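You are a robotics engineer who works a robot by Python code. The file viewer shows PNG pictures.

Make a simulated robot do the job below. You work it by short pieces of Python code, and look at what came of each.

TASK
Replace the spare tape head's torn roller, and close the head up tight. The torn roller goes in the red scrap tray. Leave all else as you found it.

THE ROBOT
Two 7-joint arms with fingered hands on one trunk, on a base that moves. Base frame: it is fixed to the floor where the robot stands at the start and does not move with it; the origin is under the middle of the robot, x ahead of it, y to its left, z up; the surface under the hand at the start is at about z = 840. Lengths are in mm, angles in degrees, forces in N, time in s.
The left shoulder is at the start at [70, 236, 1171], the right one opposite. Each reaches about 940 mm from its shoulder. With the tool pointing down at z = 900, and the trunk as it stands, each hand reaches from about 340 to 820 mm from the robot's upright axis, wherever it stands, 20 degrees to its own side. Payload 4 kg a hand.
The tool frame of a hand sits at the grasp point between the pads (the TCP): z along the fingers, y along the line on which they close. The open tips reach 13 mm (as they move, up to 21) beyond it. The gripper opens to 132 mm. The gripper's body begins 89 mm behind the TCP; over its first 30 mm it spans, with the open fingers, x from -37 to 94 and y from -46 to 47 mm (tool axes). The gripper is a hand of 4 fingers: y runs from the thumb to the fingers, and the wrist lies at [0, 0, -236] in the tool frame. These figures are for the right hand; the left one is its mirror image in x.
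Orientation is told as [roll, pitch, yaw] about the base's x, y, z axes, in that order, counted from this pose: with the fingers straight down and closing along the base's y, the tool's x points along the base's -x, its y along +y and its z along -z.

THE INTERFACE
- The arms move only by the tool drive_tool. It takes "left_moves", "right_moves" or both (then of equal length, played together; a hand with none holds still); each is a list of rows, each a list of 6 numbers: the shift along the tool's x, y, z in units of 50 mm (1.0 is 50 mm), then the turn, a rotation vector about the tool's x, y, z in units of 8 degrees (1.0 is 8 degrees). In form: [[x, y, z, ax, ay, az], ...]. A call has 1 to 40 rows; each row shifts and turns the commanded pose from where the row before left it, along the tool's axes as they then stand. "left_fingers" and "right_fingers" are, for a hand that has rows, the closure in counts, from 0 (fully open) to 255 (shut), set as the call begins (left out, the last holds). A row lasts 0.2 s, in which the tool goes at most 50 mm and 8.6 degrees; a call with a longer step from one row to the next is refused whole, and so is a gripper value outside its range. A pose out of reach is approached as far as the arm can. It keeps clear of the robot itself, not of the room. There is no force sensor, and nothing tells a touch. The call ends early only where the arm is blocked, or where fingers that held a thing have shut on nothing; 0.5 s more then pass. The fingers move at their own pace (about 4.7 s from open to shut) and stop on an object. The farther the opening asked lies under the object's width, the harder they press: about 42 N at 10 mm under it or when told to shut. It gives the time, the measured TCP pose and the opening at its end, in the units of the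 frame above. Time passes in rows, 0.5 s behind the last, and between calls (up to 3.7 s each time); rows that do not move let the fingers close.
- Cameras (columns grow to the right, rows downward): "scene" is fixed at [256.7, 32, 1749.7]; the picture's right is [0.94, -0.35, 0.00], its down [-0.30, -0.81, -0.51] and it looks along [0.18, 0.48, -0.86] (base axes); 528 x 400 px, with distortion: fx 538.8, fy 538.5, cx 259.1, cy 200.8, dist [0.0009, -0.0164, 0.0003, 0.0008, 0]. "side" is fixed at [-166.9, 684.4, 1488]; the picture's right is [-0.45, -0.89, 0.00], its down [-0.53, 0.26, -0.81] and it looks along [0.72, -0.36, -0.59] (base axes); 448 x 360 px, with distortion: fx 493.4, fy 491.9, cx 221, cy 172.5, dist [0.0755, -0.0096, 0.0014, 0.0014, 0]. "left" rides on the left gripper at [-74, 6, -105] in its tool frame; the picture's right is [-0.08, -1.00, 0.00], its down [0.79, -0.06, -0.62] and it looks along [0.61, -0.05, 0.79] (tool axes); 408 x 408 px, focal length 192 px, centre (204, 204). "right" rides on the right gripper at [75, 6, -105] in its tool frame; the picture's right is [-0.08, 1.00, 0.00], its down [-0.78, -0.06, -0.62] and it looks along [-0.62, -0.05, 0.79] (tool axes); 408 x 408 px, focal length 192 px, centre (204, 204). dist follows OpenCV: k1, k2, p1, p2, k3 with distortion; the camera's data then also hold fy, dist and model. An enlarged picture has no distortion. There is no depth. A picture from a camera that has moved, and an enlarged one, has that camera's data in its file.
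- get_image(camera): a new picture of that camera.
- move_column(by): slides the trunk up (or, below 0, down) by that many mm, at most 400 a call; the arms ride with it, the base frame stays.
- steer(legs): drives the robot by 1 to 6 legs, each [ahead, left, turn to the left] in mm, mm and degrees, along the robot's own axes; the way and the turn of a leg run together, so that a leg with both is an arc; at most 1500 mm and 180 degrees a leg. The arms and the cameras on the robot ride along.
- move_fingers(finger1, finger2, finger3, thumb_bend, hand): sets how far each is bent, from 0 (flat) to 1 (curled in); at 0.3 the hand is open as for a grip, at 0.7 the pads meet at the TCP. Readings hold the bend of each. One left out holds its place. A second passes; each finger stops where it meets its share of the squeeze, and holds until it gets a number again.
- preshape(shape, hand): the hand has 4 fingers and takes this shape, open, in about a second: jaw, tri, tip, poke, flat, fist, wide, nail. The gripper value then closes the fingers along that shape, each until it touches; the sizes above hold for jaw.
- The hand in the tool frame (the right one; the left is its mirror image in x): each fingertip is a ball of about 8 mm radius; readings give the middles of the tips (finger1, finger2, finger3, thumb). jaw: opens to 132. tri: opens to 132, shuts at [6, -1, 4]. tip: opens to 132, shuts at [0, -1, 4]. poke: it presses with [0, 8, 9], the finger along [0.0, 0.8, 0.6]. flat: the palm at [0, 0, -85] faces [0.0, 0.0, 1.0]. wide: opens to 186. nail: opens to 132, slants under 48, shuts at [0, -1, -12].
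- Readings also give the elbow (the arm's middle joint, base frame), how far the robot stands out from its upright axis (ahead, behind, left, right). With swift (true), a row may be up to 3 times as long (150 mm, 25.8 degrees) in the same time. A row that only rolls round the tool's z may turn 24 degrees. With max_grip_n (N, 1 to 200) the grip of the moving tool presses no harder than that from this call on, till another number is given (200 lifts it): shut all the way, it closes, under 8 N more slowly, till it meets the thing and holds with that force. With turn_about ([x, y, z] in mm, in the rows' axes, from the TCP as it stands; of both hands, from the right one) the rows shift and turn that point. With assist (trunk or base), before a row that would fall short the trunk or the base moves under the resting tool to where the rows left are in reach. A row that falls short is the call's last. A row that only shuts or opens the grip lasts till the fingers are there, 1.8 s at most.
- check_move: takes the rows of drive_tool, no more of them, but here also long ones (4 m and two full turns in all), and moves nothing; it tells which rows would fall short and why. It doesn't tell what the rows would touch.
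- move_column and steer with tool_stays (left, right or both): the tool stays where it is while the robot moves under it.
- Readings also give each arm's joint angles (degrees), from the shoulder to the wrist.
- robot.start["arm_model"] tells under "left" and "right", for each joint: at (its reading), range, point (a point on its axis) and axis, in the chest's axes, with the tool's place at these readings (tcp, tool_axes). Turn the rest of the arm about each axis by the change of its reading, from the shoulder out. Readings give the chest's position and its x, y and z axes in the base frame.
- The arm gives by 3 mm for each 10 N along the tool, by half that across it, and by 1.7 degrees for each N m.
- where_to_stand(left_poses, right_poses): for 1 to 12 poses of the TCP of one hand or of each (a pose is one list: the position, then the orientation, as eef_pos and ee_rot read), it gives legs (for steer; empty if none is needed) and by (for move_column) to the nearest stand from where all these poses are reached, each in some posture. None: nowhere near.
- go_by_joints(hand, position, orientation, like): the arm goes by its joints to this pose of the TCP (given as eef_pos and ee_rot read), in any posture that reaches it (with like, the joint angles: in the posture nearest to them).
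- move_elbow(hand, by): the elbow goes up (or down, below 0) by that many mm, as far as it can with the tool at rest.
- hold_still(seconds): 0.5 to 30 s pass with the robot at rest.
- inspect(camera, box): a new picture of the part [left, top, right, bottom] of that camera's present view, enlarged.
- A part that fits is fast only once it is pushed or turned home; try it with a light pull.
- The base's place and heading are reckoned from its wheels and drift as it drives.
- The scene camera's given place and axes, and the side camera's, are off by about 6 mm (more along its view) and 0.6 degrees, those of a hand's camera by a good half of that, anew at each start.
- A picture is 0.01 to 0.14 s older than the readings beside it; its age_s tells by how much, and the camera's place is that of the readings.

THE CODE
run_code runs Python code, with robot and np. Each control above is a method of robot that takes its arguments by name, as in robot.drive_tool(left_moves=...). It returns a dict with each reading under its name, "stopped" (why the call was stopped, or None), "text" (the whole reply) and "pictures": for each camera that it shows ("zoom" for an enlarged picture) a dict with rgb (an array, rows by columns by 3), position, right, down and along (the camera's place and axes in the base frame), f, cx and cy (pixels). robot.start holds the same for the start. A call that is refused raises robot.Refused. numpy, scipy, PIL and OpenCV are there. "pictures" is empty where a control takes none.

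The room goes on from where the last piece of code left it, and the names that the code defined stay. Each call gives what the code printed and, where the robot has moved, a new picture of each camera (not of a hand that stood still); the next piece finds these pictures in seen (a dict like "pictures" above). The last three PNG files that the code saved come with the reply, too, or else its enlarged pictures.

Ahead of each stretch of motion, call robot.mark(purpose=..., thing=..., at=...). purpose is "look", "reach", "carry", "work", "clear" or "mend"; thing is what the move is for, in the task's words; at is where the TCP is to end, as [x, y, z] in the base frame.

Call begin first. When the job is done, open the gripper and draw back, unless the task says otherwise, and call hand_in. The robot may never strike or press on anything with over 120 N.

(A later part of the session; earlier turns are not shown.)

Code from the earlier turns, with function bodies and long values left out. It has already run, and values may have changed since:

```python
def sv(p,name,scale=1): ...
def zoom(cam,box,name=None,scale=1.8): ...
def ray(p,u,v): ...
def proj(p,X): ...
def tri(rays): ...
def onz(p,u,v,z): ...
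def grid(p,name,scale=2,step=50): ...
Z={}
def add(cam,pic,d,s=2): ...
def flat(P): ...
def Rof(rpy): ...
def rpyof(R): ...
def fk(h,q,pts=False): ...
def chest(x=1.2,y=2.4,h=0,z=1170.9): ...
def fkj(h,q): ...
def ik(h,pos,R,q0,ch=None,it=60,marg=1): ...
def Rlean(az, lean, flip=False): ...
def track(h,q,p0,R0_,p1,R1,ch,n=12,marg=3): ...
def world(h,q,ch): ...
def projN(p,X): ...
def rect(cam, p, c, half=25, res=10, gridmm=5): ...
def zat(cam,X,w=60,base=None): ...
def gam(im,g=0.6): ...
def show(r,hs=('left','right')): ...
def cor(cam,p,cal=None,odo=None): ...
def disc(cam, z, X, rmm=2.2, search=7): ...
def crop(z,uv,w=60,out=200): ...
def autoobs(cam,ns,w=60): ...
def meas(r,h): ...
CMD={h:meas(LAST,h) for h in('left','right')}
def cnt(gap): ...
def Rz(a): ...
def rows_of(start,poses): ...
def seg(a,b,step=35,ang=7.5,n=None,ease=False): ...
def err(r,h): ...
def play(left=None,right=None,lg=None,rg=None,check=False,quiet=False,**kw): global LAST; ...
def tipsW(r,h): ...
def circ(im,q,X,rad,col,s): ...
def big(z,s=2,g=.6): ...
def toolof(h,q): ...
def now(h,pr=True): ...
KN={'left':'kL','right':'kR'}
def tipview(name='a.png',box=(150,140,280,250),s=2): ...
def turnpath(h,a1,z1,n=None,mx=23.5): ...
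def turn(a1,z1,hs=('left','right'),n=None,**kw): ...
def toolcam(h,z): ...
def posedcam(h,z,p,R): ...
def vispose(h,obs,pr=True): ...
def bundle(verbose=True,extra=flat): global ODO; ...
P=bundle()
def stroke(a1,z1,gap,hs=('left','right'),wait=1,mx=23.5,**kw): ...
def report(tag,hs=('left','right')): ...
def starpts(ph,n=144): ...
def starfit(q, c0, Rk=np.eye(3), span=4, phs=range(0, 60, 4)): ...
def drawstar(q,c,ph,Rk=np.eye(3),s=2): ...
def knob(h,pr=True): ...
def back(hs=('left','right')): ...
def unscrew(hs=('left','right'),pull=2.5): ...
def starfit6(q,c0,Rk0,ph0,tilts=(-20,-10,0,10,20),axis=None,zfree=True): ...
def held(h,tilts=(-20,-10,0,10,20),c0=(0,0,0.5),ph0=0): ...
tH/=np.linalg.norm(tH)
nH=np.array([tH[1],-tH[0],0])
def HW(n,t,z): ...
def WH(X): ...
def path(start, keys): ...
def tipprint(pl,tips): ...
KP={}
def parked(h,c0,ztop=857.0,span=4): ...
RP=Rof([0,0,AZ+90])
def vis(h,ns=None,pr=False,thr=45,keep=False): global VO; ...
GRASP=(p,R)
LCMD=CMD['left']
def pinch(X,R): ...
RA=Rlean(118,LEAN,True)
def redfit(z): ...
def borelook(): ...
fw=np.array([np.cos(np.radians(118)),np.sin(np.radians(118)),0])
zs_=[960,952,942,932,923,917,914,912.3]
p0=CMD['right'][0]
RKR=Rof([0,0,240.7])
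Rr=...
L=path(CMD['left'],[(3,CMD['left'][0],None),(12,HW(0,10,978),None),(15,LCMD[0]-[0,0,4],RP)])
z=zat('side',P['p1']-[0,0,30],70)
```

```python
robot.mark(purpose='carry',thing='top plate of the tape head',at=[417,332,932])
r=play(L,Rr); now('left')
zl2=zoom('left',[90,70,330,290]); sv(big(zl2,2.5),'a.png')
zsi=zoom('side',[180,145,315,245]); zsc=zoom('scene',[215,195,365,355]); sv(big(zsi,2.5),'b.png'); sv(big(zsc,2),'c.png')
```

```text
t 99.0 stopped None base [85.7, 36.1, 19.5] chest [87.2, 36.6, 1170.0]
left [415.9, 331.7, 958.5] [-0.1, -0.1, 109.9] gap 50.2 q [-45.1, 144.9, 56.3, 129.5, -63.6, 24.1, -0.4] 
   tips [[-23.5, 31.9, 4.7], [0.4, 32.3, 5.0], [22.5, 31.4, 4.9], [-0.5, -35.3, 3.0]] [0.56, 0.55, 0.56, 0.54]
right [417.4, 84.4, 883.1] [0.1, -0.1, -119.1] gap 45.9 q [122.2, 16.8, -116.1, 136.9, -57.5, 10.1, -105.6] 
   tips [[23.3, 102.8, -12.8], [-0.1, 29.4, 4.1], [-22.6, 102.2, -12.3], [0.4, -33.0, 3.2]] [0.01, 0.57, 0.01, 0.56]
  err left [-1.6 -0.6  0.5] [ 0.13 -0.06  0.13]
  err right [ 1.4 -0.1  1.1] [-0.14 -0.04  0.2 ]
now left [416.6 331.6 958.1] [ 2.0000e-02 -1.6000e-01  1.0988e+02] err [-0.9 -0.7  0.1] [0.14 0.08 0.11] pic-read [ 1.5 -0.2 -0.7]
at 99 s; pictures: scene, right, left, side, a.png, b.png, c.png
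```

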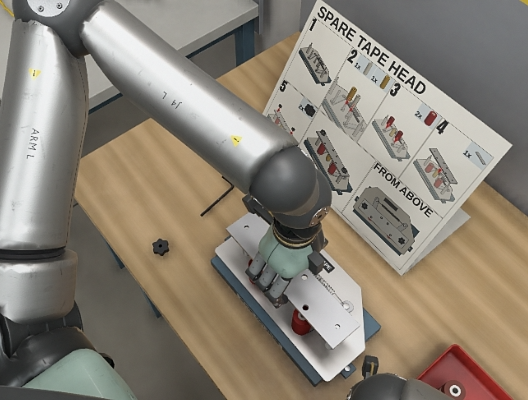

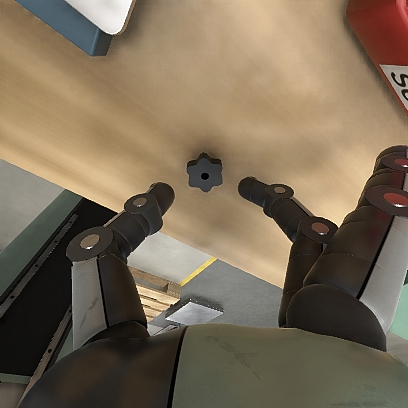

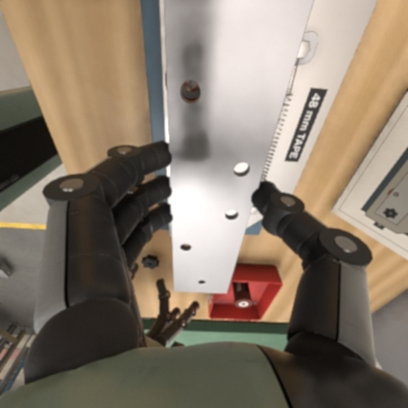

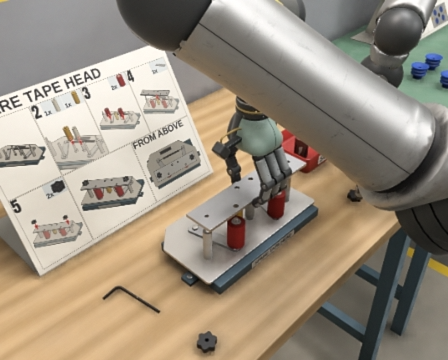

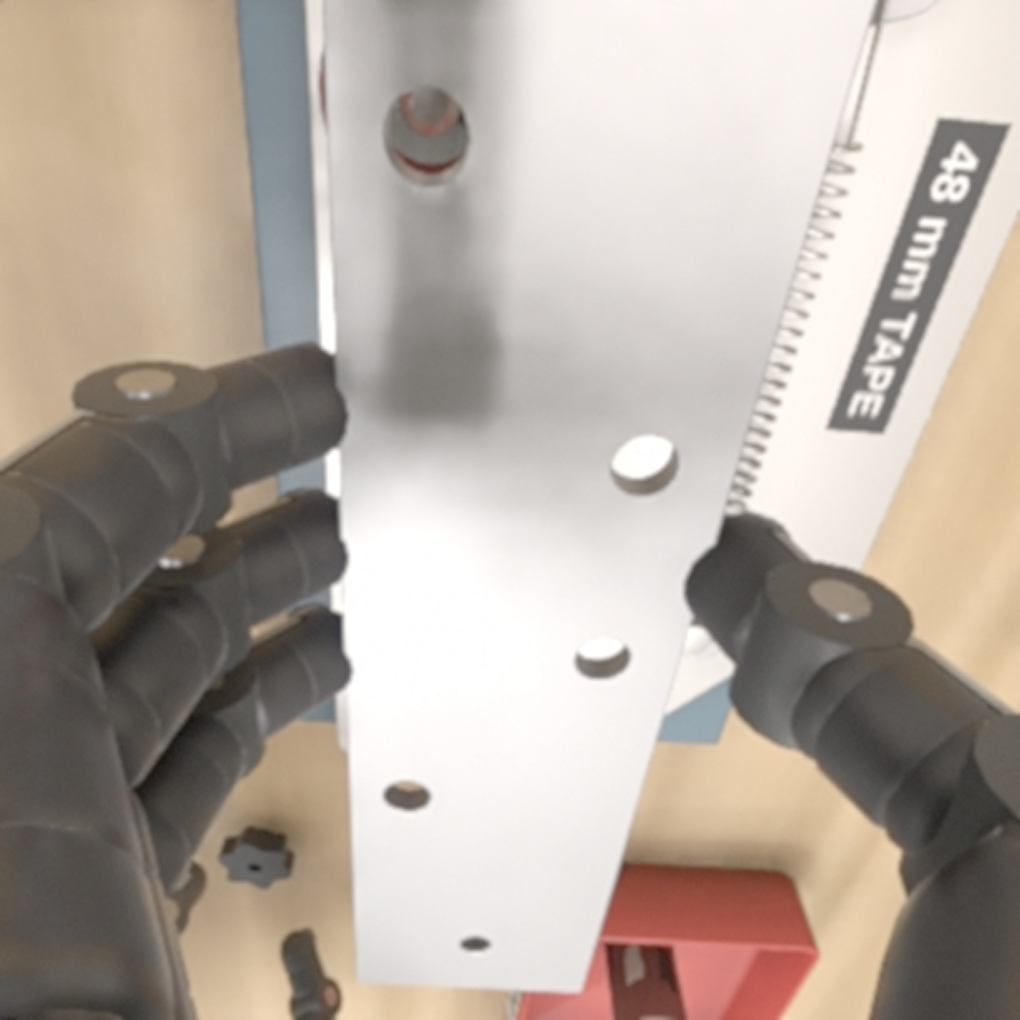

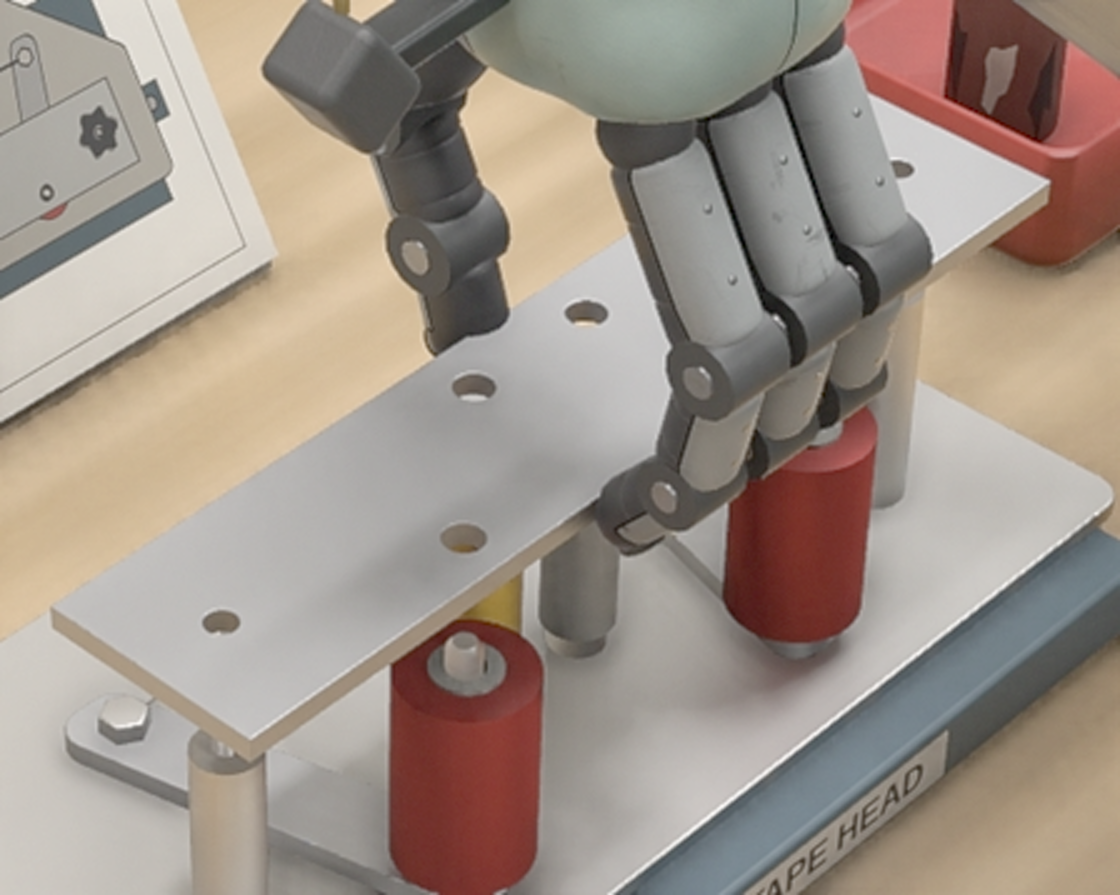

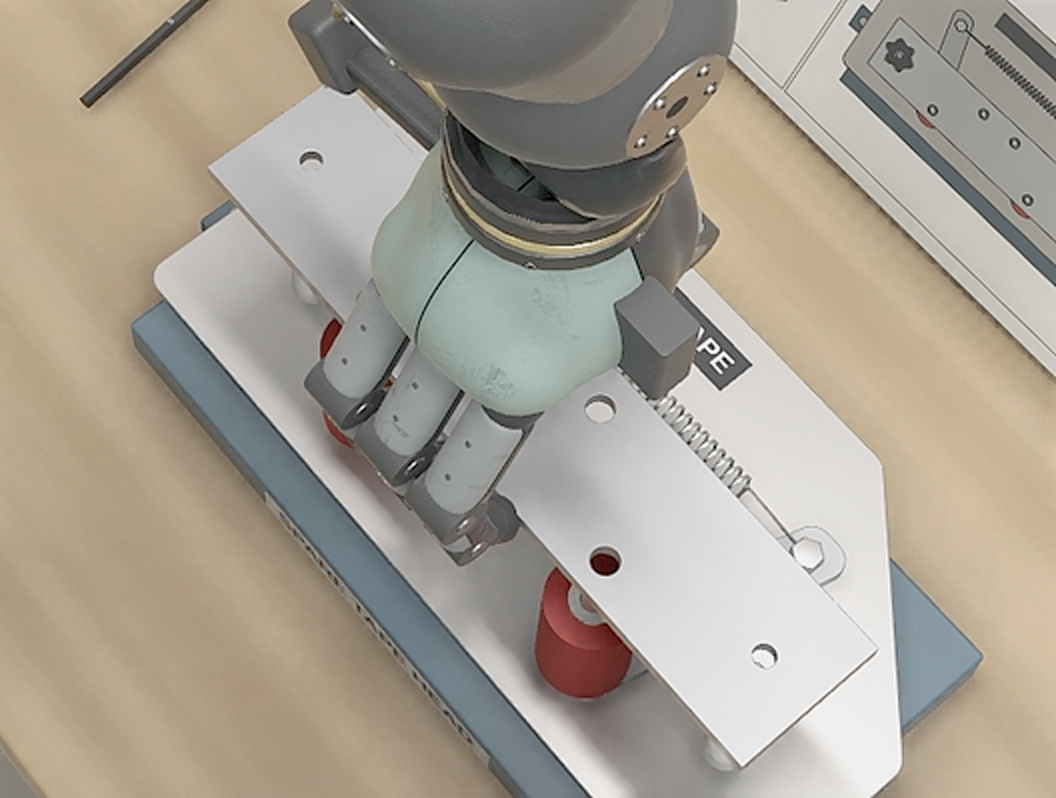

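```python
for n,a,b in [('kL',(311,158.5),(220,621.5)),('p3',(600,408.5),(586,312.5)),('kR',(764,656),(899,169)),('cLn',(208,166),(250,741)),('cRn',(741,767),(1050,183))]:
    X,e=tri([ray(cor('scene',zsc),a[0]/2,a[1]/2),ray(cor('side',zsi),b[0]/2.5,b[1]/2.5)]); print(n,(WH(X)-WH(P[n])).round(2),e)
```

```text
kL [ 1.06 -0.07 11.94] [0.2, 0.2]
p3 [ 1.22 -0.37 26.66] [0.0, 0.0]
kR [ 1.07 -0.49 11.36] [0.1, 0.1]
cLn [ 1.06  0.11 26.73] [0.3, 0.3]
cRn [ 1.25 -0.6  26.24] [0.0, 0.0]
at 99 s; pictures: none, as the robot has not moved
```

```python
p0=CMD['left'][0]-0.9*nH+0.3*tH
r=play([(p0+[0,0,-2.5],RP),(p0+[0,0,-5],RP)],quiet=True); now('left')
def platelook():
    zsi=zoom('side',[180,145,315,245]); zsc=zoom('scene',[215,195,365,355])
    a=[big(zat('scene',P[k],30),1.2) for k in('kL','kR')]; b=[big(zat('side',P[k],30),1.2*528/448)[:a[0].shape[0]] for k in('kL','kR')]
    sv(np.vstack([np.hstack(a),np.hstack(b)]),'a.png'); sv(big(zsi,2.5),'b.png'); sv(big(zsc,2),'c.png'); return zsi,zsc
zsi,zsc=platelook()
```

```text
now left [415.3 330.9 953.5] [-5.0000e-02 -2.6000e-01  1.0991e+02] err [-1.3 -1.3  0.5] [0.26 0.04 0.13] pic-read [ 0.7 -0.7 -0.1]
at 100 s; pictures: scene, left, side, a.png, b.png, c.png
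```

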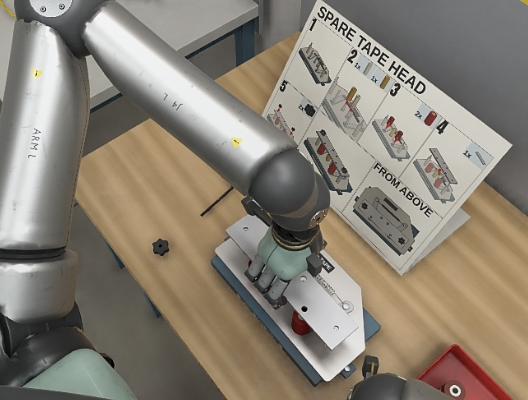

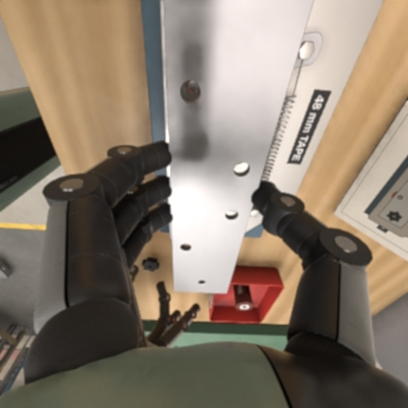

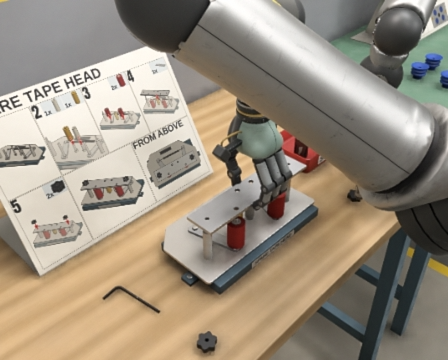

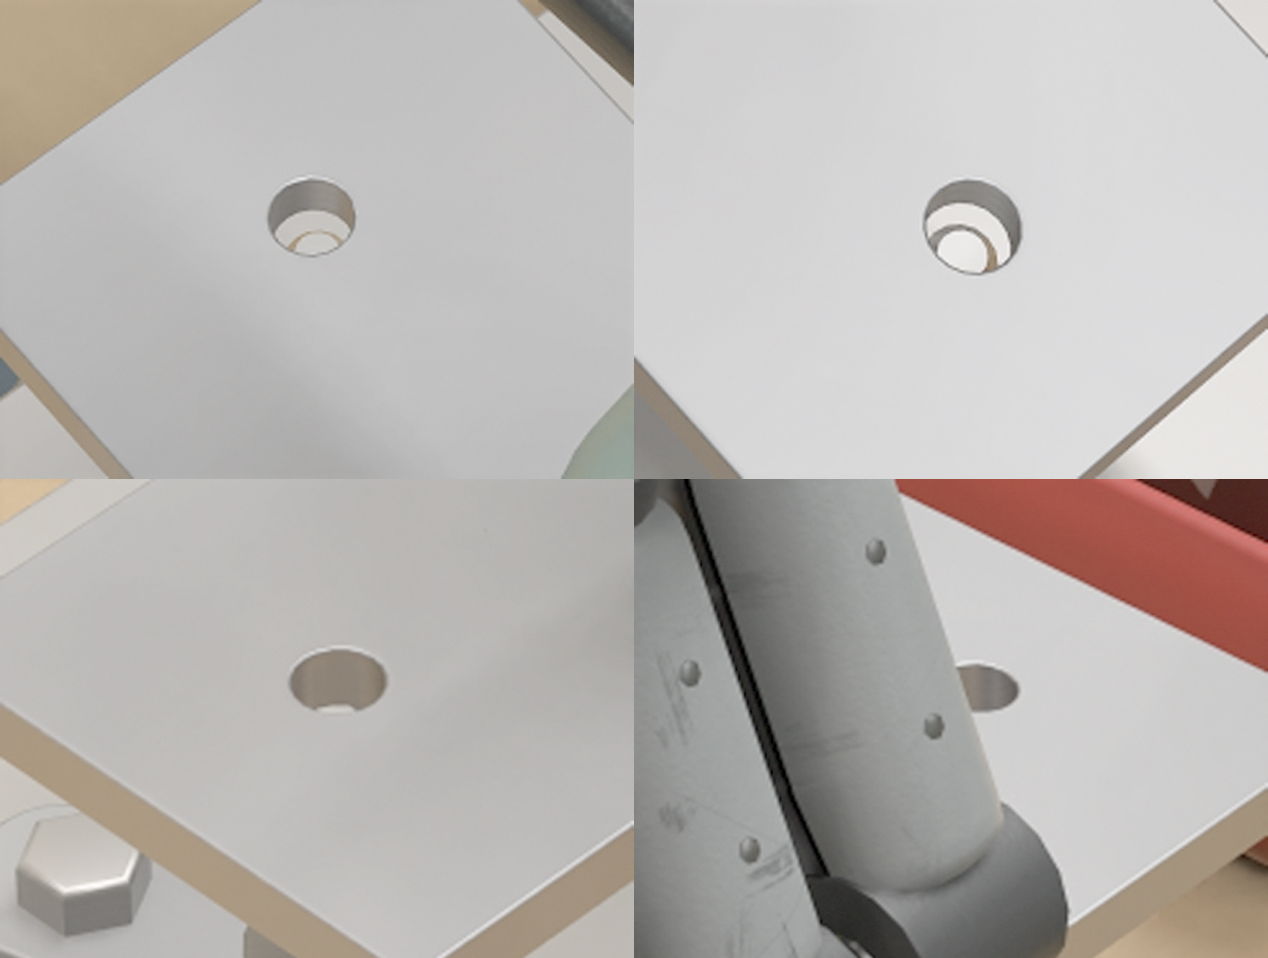

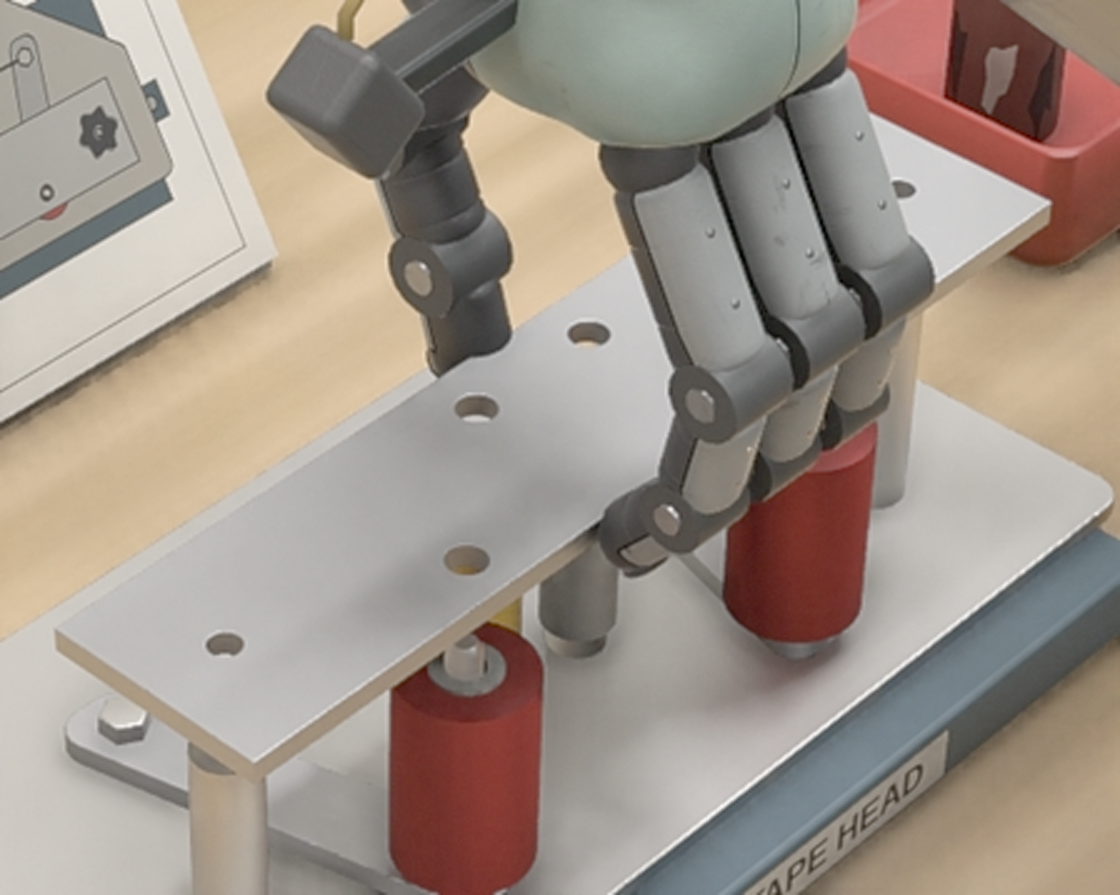

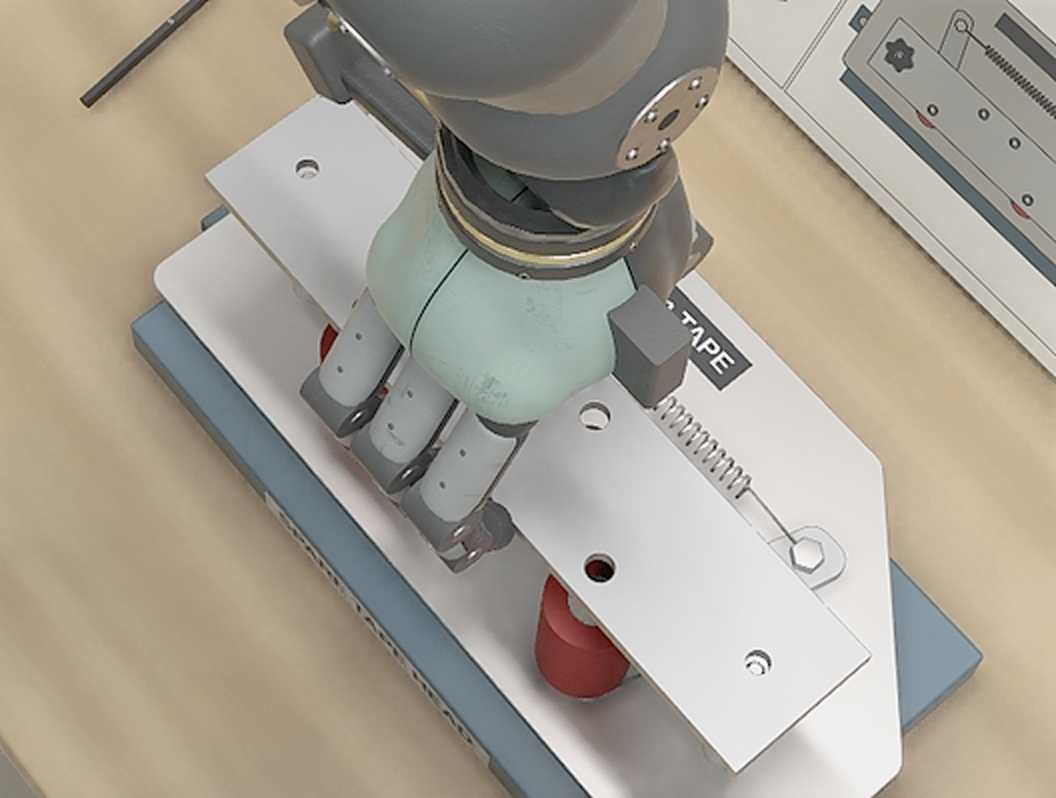

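```python
D=[]
for n,a,b in [('kL',(307,168.5),(224.5,643.5)),('p3',(595,416),(588.5,333.5)),('kR',(757.5,661.5),(901,188)),('cLn',(204,176),(254,763)),('cRn',(734,772),(1051,203))]:
    X,e=tri([ray(cor('scene',zsc),a[0]/2,a[1]/2),ray(cor('side',zsi),b[0]/2.5,b[1]/2.5)]); D.append(WH(X)-WH(P[n])); print(n,D[-1].round(2),e)
d=np.mean(D,0)
if np.hypot(*d[:2])<0.9:
    p0=CMD['left'][0]-0.6*(d[0]*nH+d[1]*tH)
    robot.mark(purpose='work',thing='top plate of the tape head (seat it)',at=[416,331,932])
    r=play([(np.r_[p0[:2],z],RP) for z in(951,949,946,942,939,937,935,933,931,930.3)])
    p,R,n=vis('left',['p1','p2','p3','p4'],True); print(GRASP[0])
    zsi,zsc=platelook()
    sv(np.hstack([big(zoom('side',[180,155,315,255]),2),big(Z['si0'],2)]),'b.png')
```

```text
kL [-0.51  0.08  7.1 ] [0.0, 0.0]
p3 [-0.07  0.04 21.87] [0.0, 0.0]
kR [-0.33  0.15  7.14] [0.2, 0.2]
cLn [-0.57  0.33 22.01] [0.0, 0.0]
cRn [-0.12  0.2  21.81] [0.0, 0.0]
t 101.9 stopped None base [85.7, 36.1, 19.5] chest [86.8, 36.5, 1170.0]
left [415.7, 331.8, 931.6] [-0.1, -0.3, 109.8] gap 50.2 q [-48.0, 145.6, 54.3, 129.8, -61.7, 19.8, -0.1] 
   tips [[-23.0, 32.4, 3.6], [0.4, 32.3, 5.0], [22.5, 31.4, 4.9], [-0.5, -35.3, 3.0]] [0.56, 0.55, 0.56, 0.54]
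  err left [-1.1 -0.4  1.3] [0.32 0.01 0.03]
vis left [416.3 330.9 931.7] [-4.0000e-02 -2.4000e-01  1.0987e+02] vis-read [-0.19 -0.89  0.13 -0.01  0.   -0.04] vis-cmd [-0.5 -1.3  1.4] res [ 0.   0.   0.  -0.  -0.  -0.  -0.1  0. ]
[416.05514423 330.40520312 931.85156028]
at 102 s; pictures: scene, left, side, a.png, c.png, b.png
```

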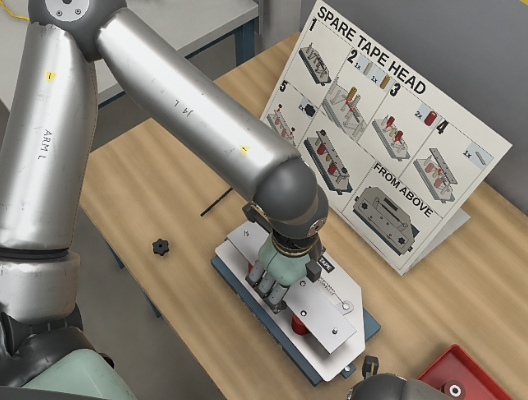

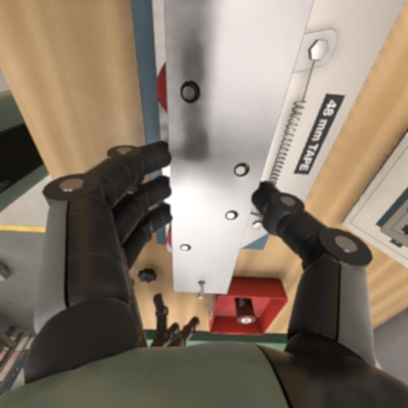

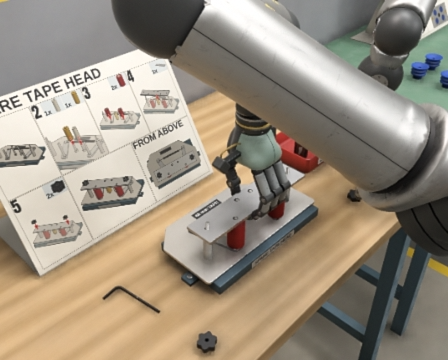

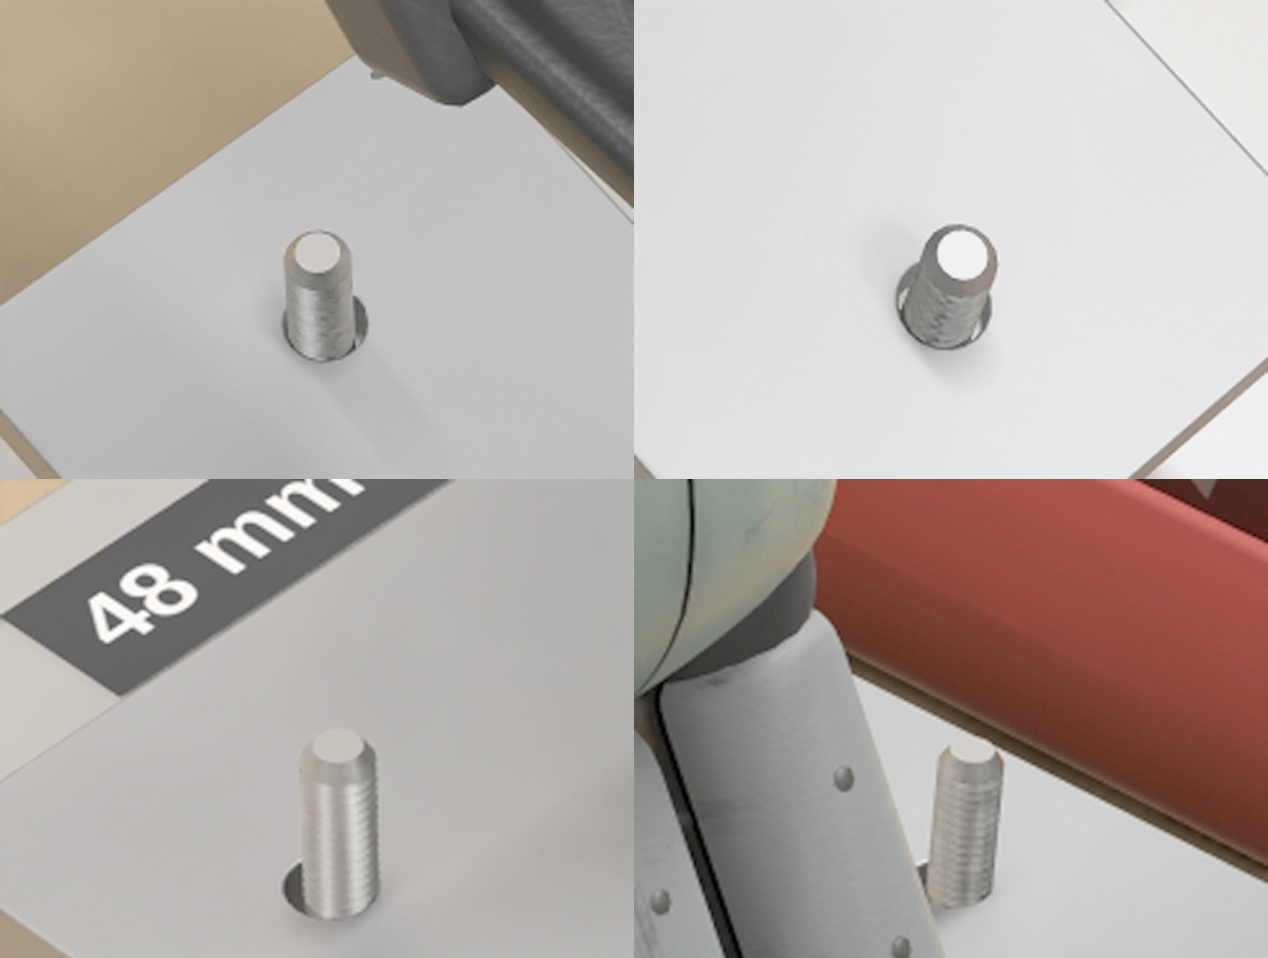

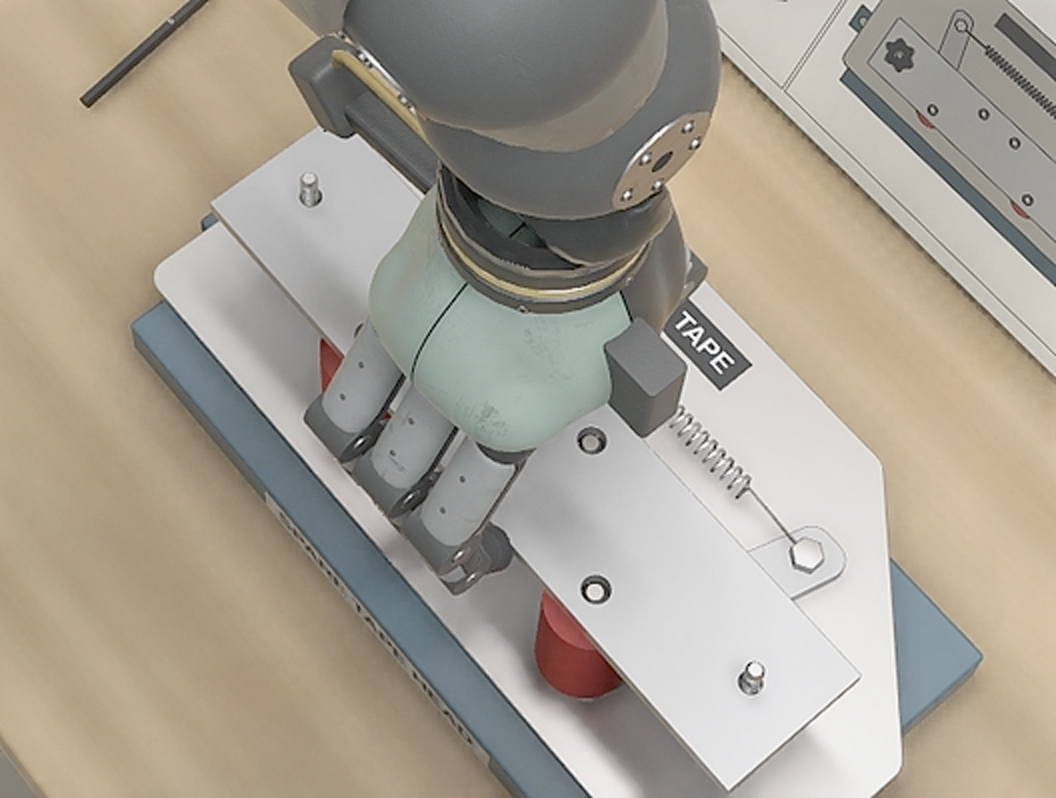

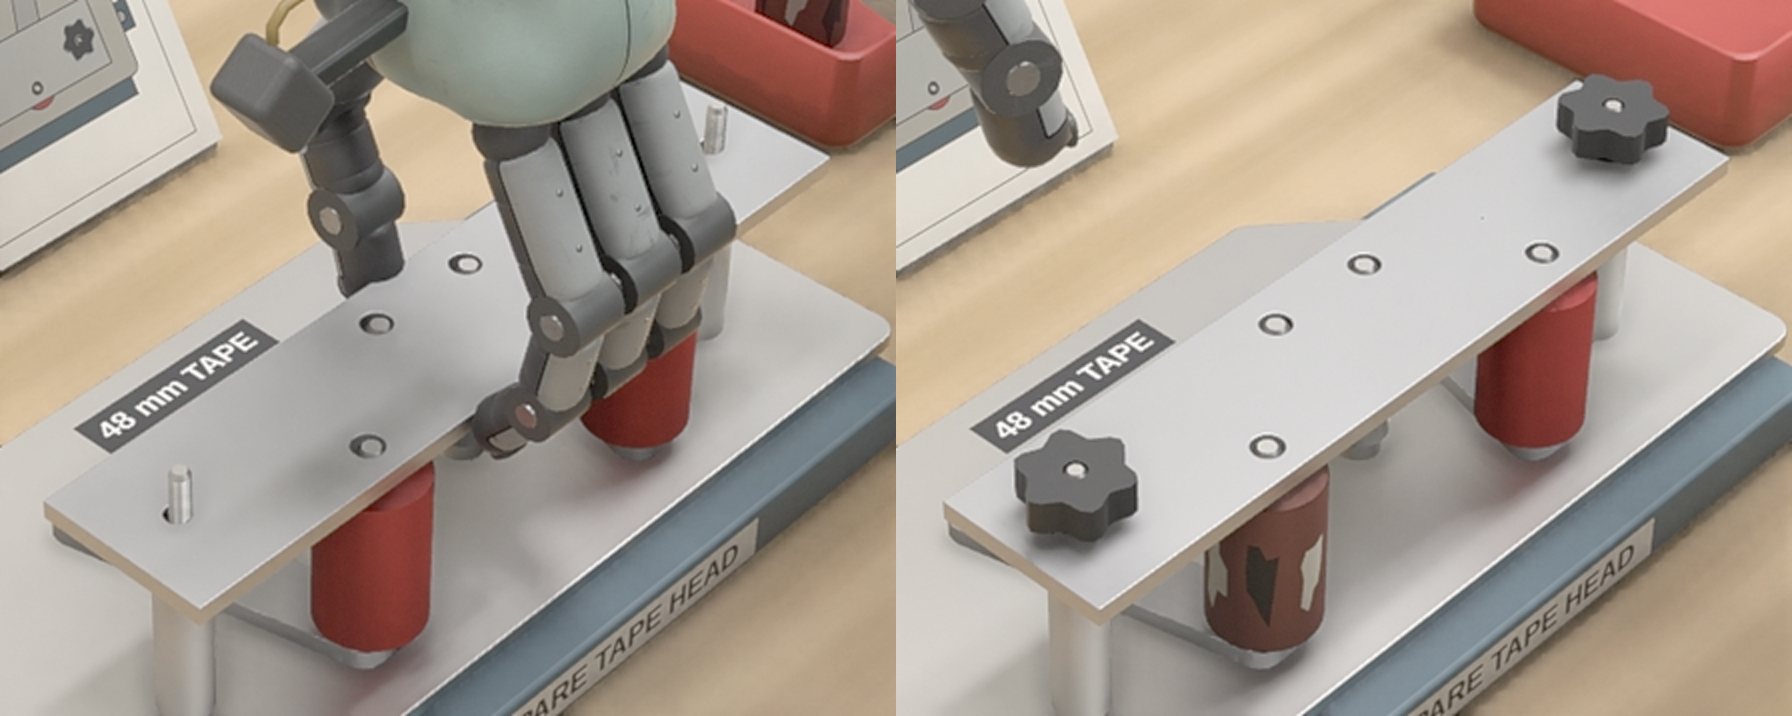

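```python
robot.mark(purpose='clear',thing='top plate of the tape head',at=[417,332,966])
p0=CMD['left'][0]-0.3*nH
r=play([(p0,RP)]*4+[(p0+[0,0,z],RP) for z in(8,22,36)],lg=74,quiet=True,max_grip_n=200)
robot.mark(purpose='reach',thing='star knobs of the tape head',at=[236,503,858])
r=robot.preshape(shape='tip',hand='left'); LAST=r
RKL=Rof([0,0,201.5])
L=path(CMD['left'],[(2,HW(-12,18,975),None),(10,HW(-106,212,965),None),(12,np.r_[KP['left'][0][:2],925],RKL),(15,np.r_[KP['left'][0][:2],880],None)])
tipprint(L,[[-23,102,-2],[23,102,-2],[0,-45,14]])
play(L,check=True)
zsi,zsc=platelook()
```

```text
[ -4.   6. 971.] [-108.   16.  973.] | [-102.  -30.  973.] | [ 40.  12. 957.]
[-12.  18. 975.] [-116.   13.  977.] | [-104.  -31.  977.] | [ 31.  30. 961.]
[-21.  34. 975.] [-124.   16.  977.] | [-106.  -27.  977.] | [ 20.  52. 961.]
[-33.  58. 975.] [-133.   26.  977.] | [-109.  -13.  977.] | [  5.  81. 961.]
[-47.  88. 974.] [-141.   43.  976.] | [-113.    6.  976.] | [-12. 115. 960.]
[-62. 119. 973.] [-149.   62.  975.] | [-116.   30.  975.] | [-30. 151. 959.]
[-76. 150. 972.] [-155.   81.  974.] | [-118.   54.  974.] | [-49. 186. 958.]
[-89. 177. 970.] [-158.   99.  972.] | [-118.   77.  972.] | [-67. 217. 956.]
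[-99. 199. 968.] [-157.  112.  970.] | [-115.   96.  970.] | [-83. 241. 954.]
[-106.  212.  965.] [-152.  118.  967.] | [-108.  107.  967.] | [-95. 256. 951.]
[-111.  219.  949.] [-144.  120.  951.] | [-98. 115. 951.] | [-106.  264.  935.]
[-113.  223.  925.] [-133.  120.  927.] | [-87. 121. 927.] | [-114.  268.  911.]
[-113.  223.  906.] [-133.  120.  908.] | [-87. 121. 908.] | [-114.  268.  892.]
[-113.  223.  888.] [-133.  120.  890.] | [-87. 121. 890.] | [-114.  268.  874.]
[-113.  223.  880.] [-133.  120.  882.] | [-87. 121. 882.] | [-114.  268.  866.]
every row is in reach
left fingertips at the last pose, as now bent (base frame): [[250.0, 402.0, 889.0], [262.0, 435.0, 874.0], [292.0, 421.0, 888.0], [208.0, 570.0, 877.0]]
at 106 s; pictures: scene, left, side, a.png, b.png, c.png
```

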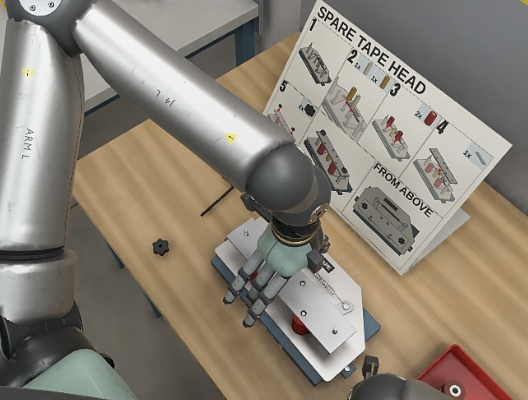

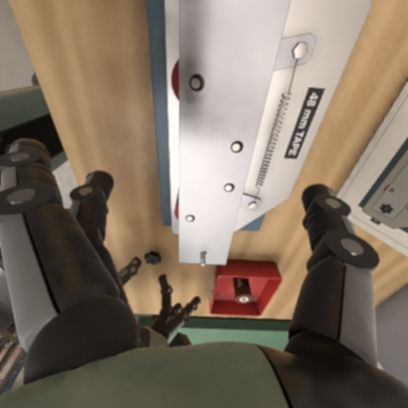

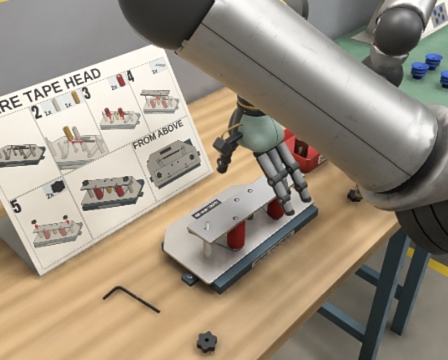

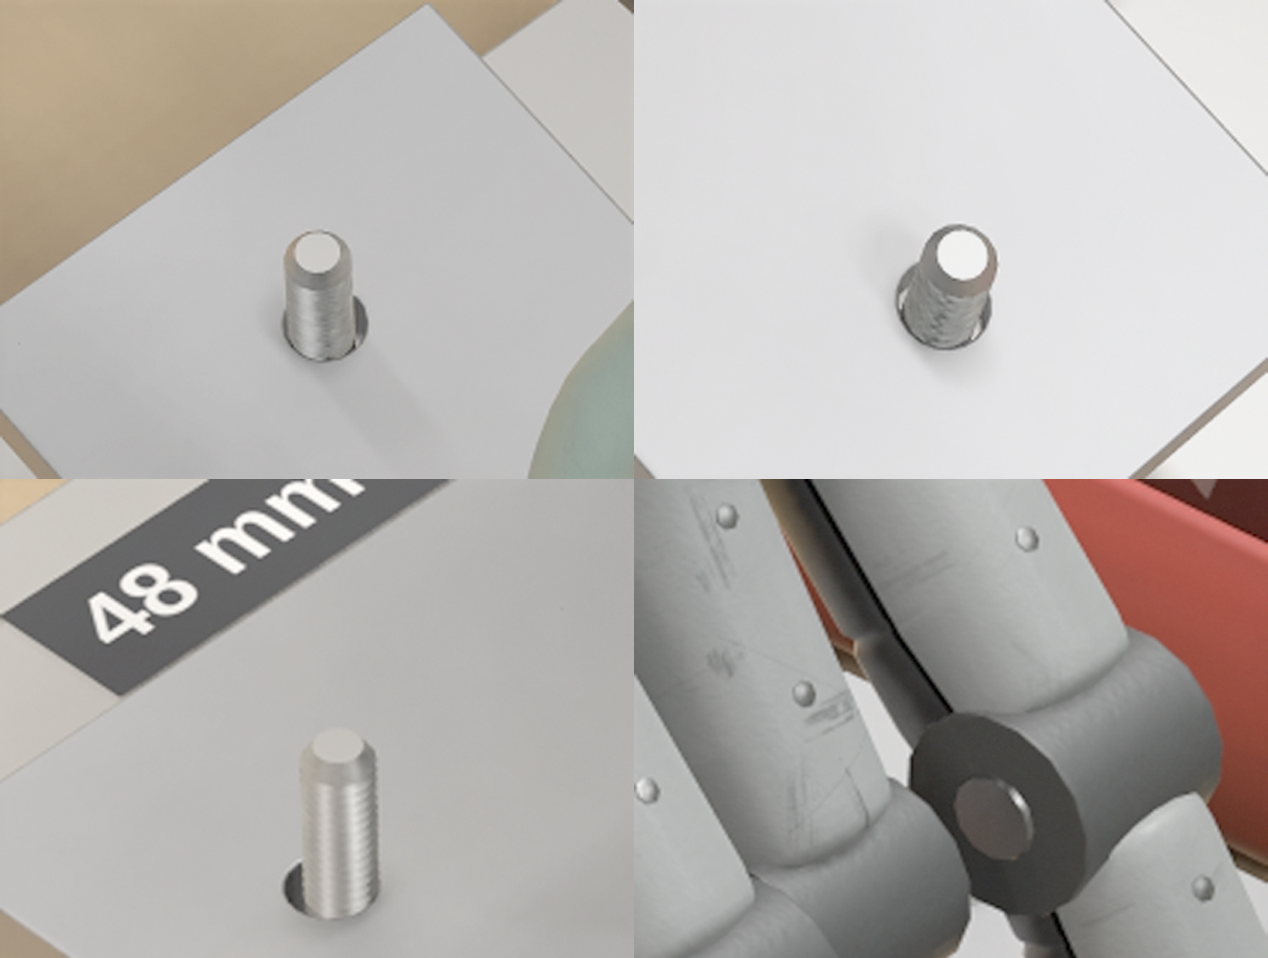

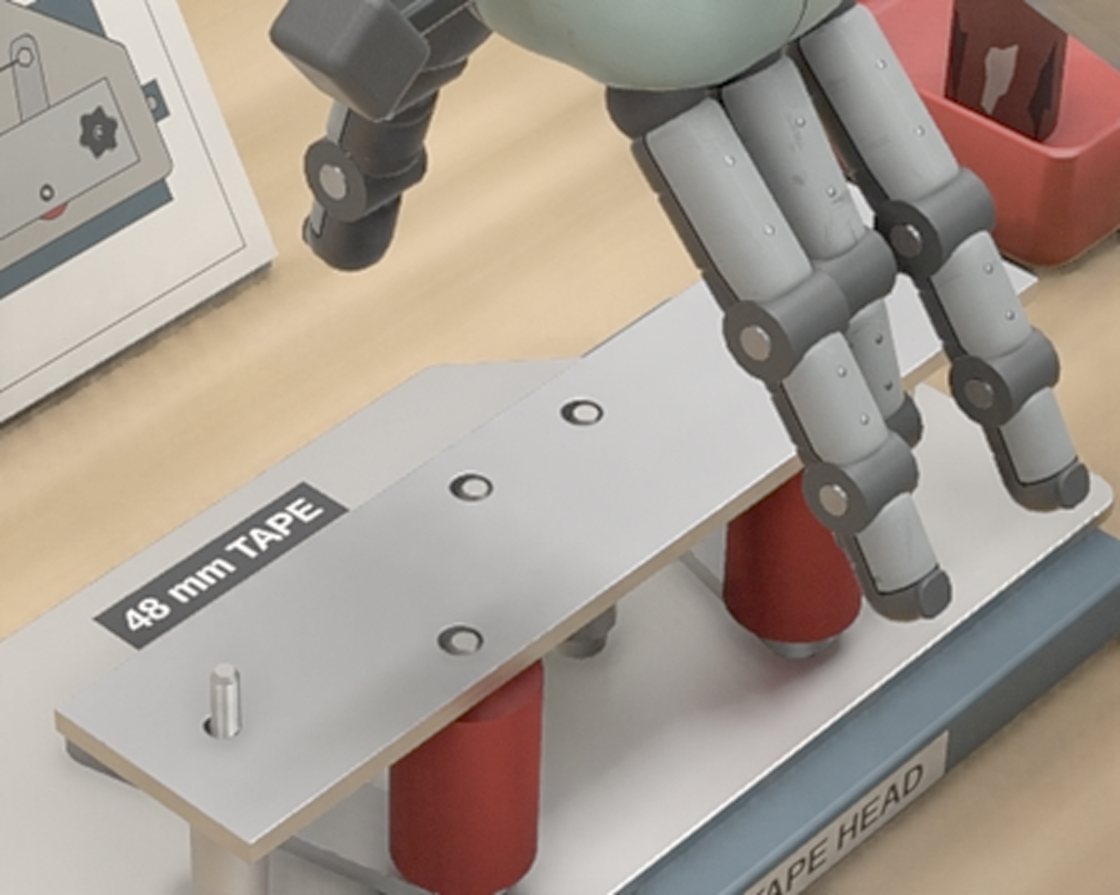

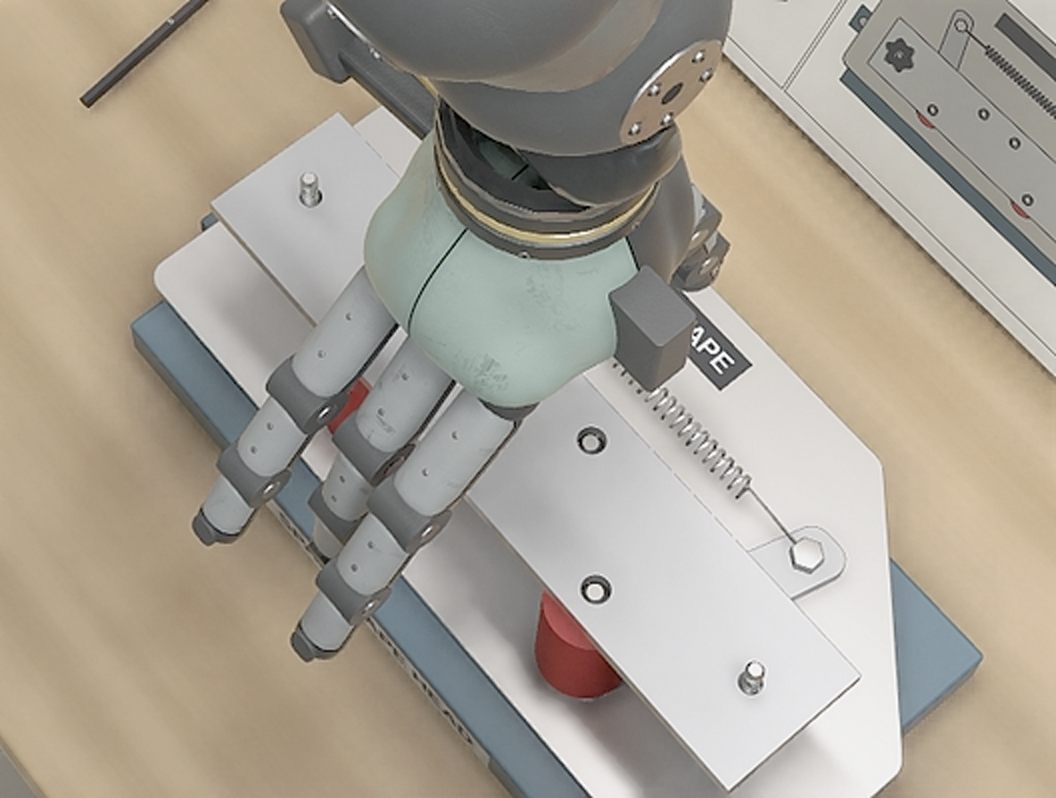

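```python
rs=[]
for cam in('scene','side'):
    z=zat(cam,KP['left'][0],44); q=cor(cam,z); c,ph,sc=starfit(q,KP['left'][0],span=4); print(cam,c.round(1),ph,sc); rs.append(ray(q,*proj(q,c)))
X,e=tri(rs); print(X,e)
r=play(L,lg=42)
sv(np.hstack([parked(h,KP[h][0],X[2]) for h in KN]),'a.png')
```

```text
scene [236.6 501.  857. ] 21.304728128438832 0.574530389395188
side [236.1 501.9 857. ] 21.243892877636913 0.61425989837106
[236.63761696 501.54438317 856.01272415] [0.1, 0.1]
t 109.2 stopped None base [85.7, 36.1, 19.5] chest [85.8, 37.2, 1170.5]
left [235.5, 502.2, 879.1] [0.0, 0.0, -158.5] gap 41.9 q [3.6, 110.3, -10.5, 143.2, -69.8, 6.7, 53.9] 
   tips [[-23.1, 101.9, -12.5], [-0.2, 28.0, 5.9], [23.8, 98.4, -7.9], [-0.3, -31.0, 3.8]] [0.02, 0.58, 0.05, 0.57]
  err left [ 0.  -0.6 -0.9] [ 0.  0. -0.]
now left [235.2 502.3 879.3] [ 2.0000e-02  4.0000e-02 -1.5848e+02] err [-0.3 -0.6 -0.7] [-0.01 -0.04  0.02] pic-read [-0.6  0.1  0.4]
left knob at [235.7 501.7 856. ] lobe angle 21.3 sc 0.57 in tool [ 0.3  0.7 23.3]
now right [417.6  84.5 882.4] [ 2.6000e-01 -1.0000e-01 -1.1909e+02] err [ 1.5 -0.1  0.4] [-0.22 -0.18  0.21] pic-read [ 0.4 -0.  -1.3]
right knob at [416.3  84.  856. ] lobe angle 0.7 sc 0.56 in tool [-1.  -1.  26.4]
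at 109 s; pictures: scene, left, side, a.png
```

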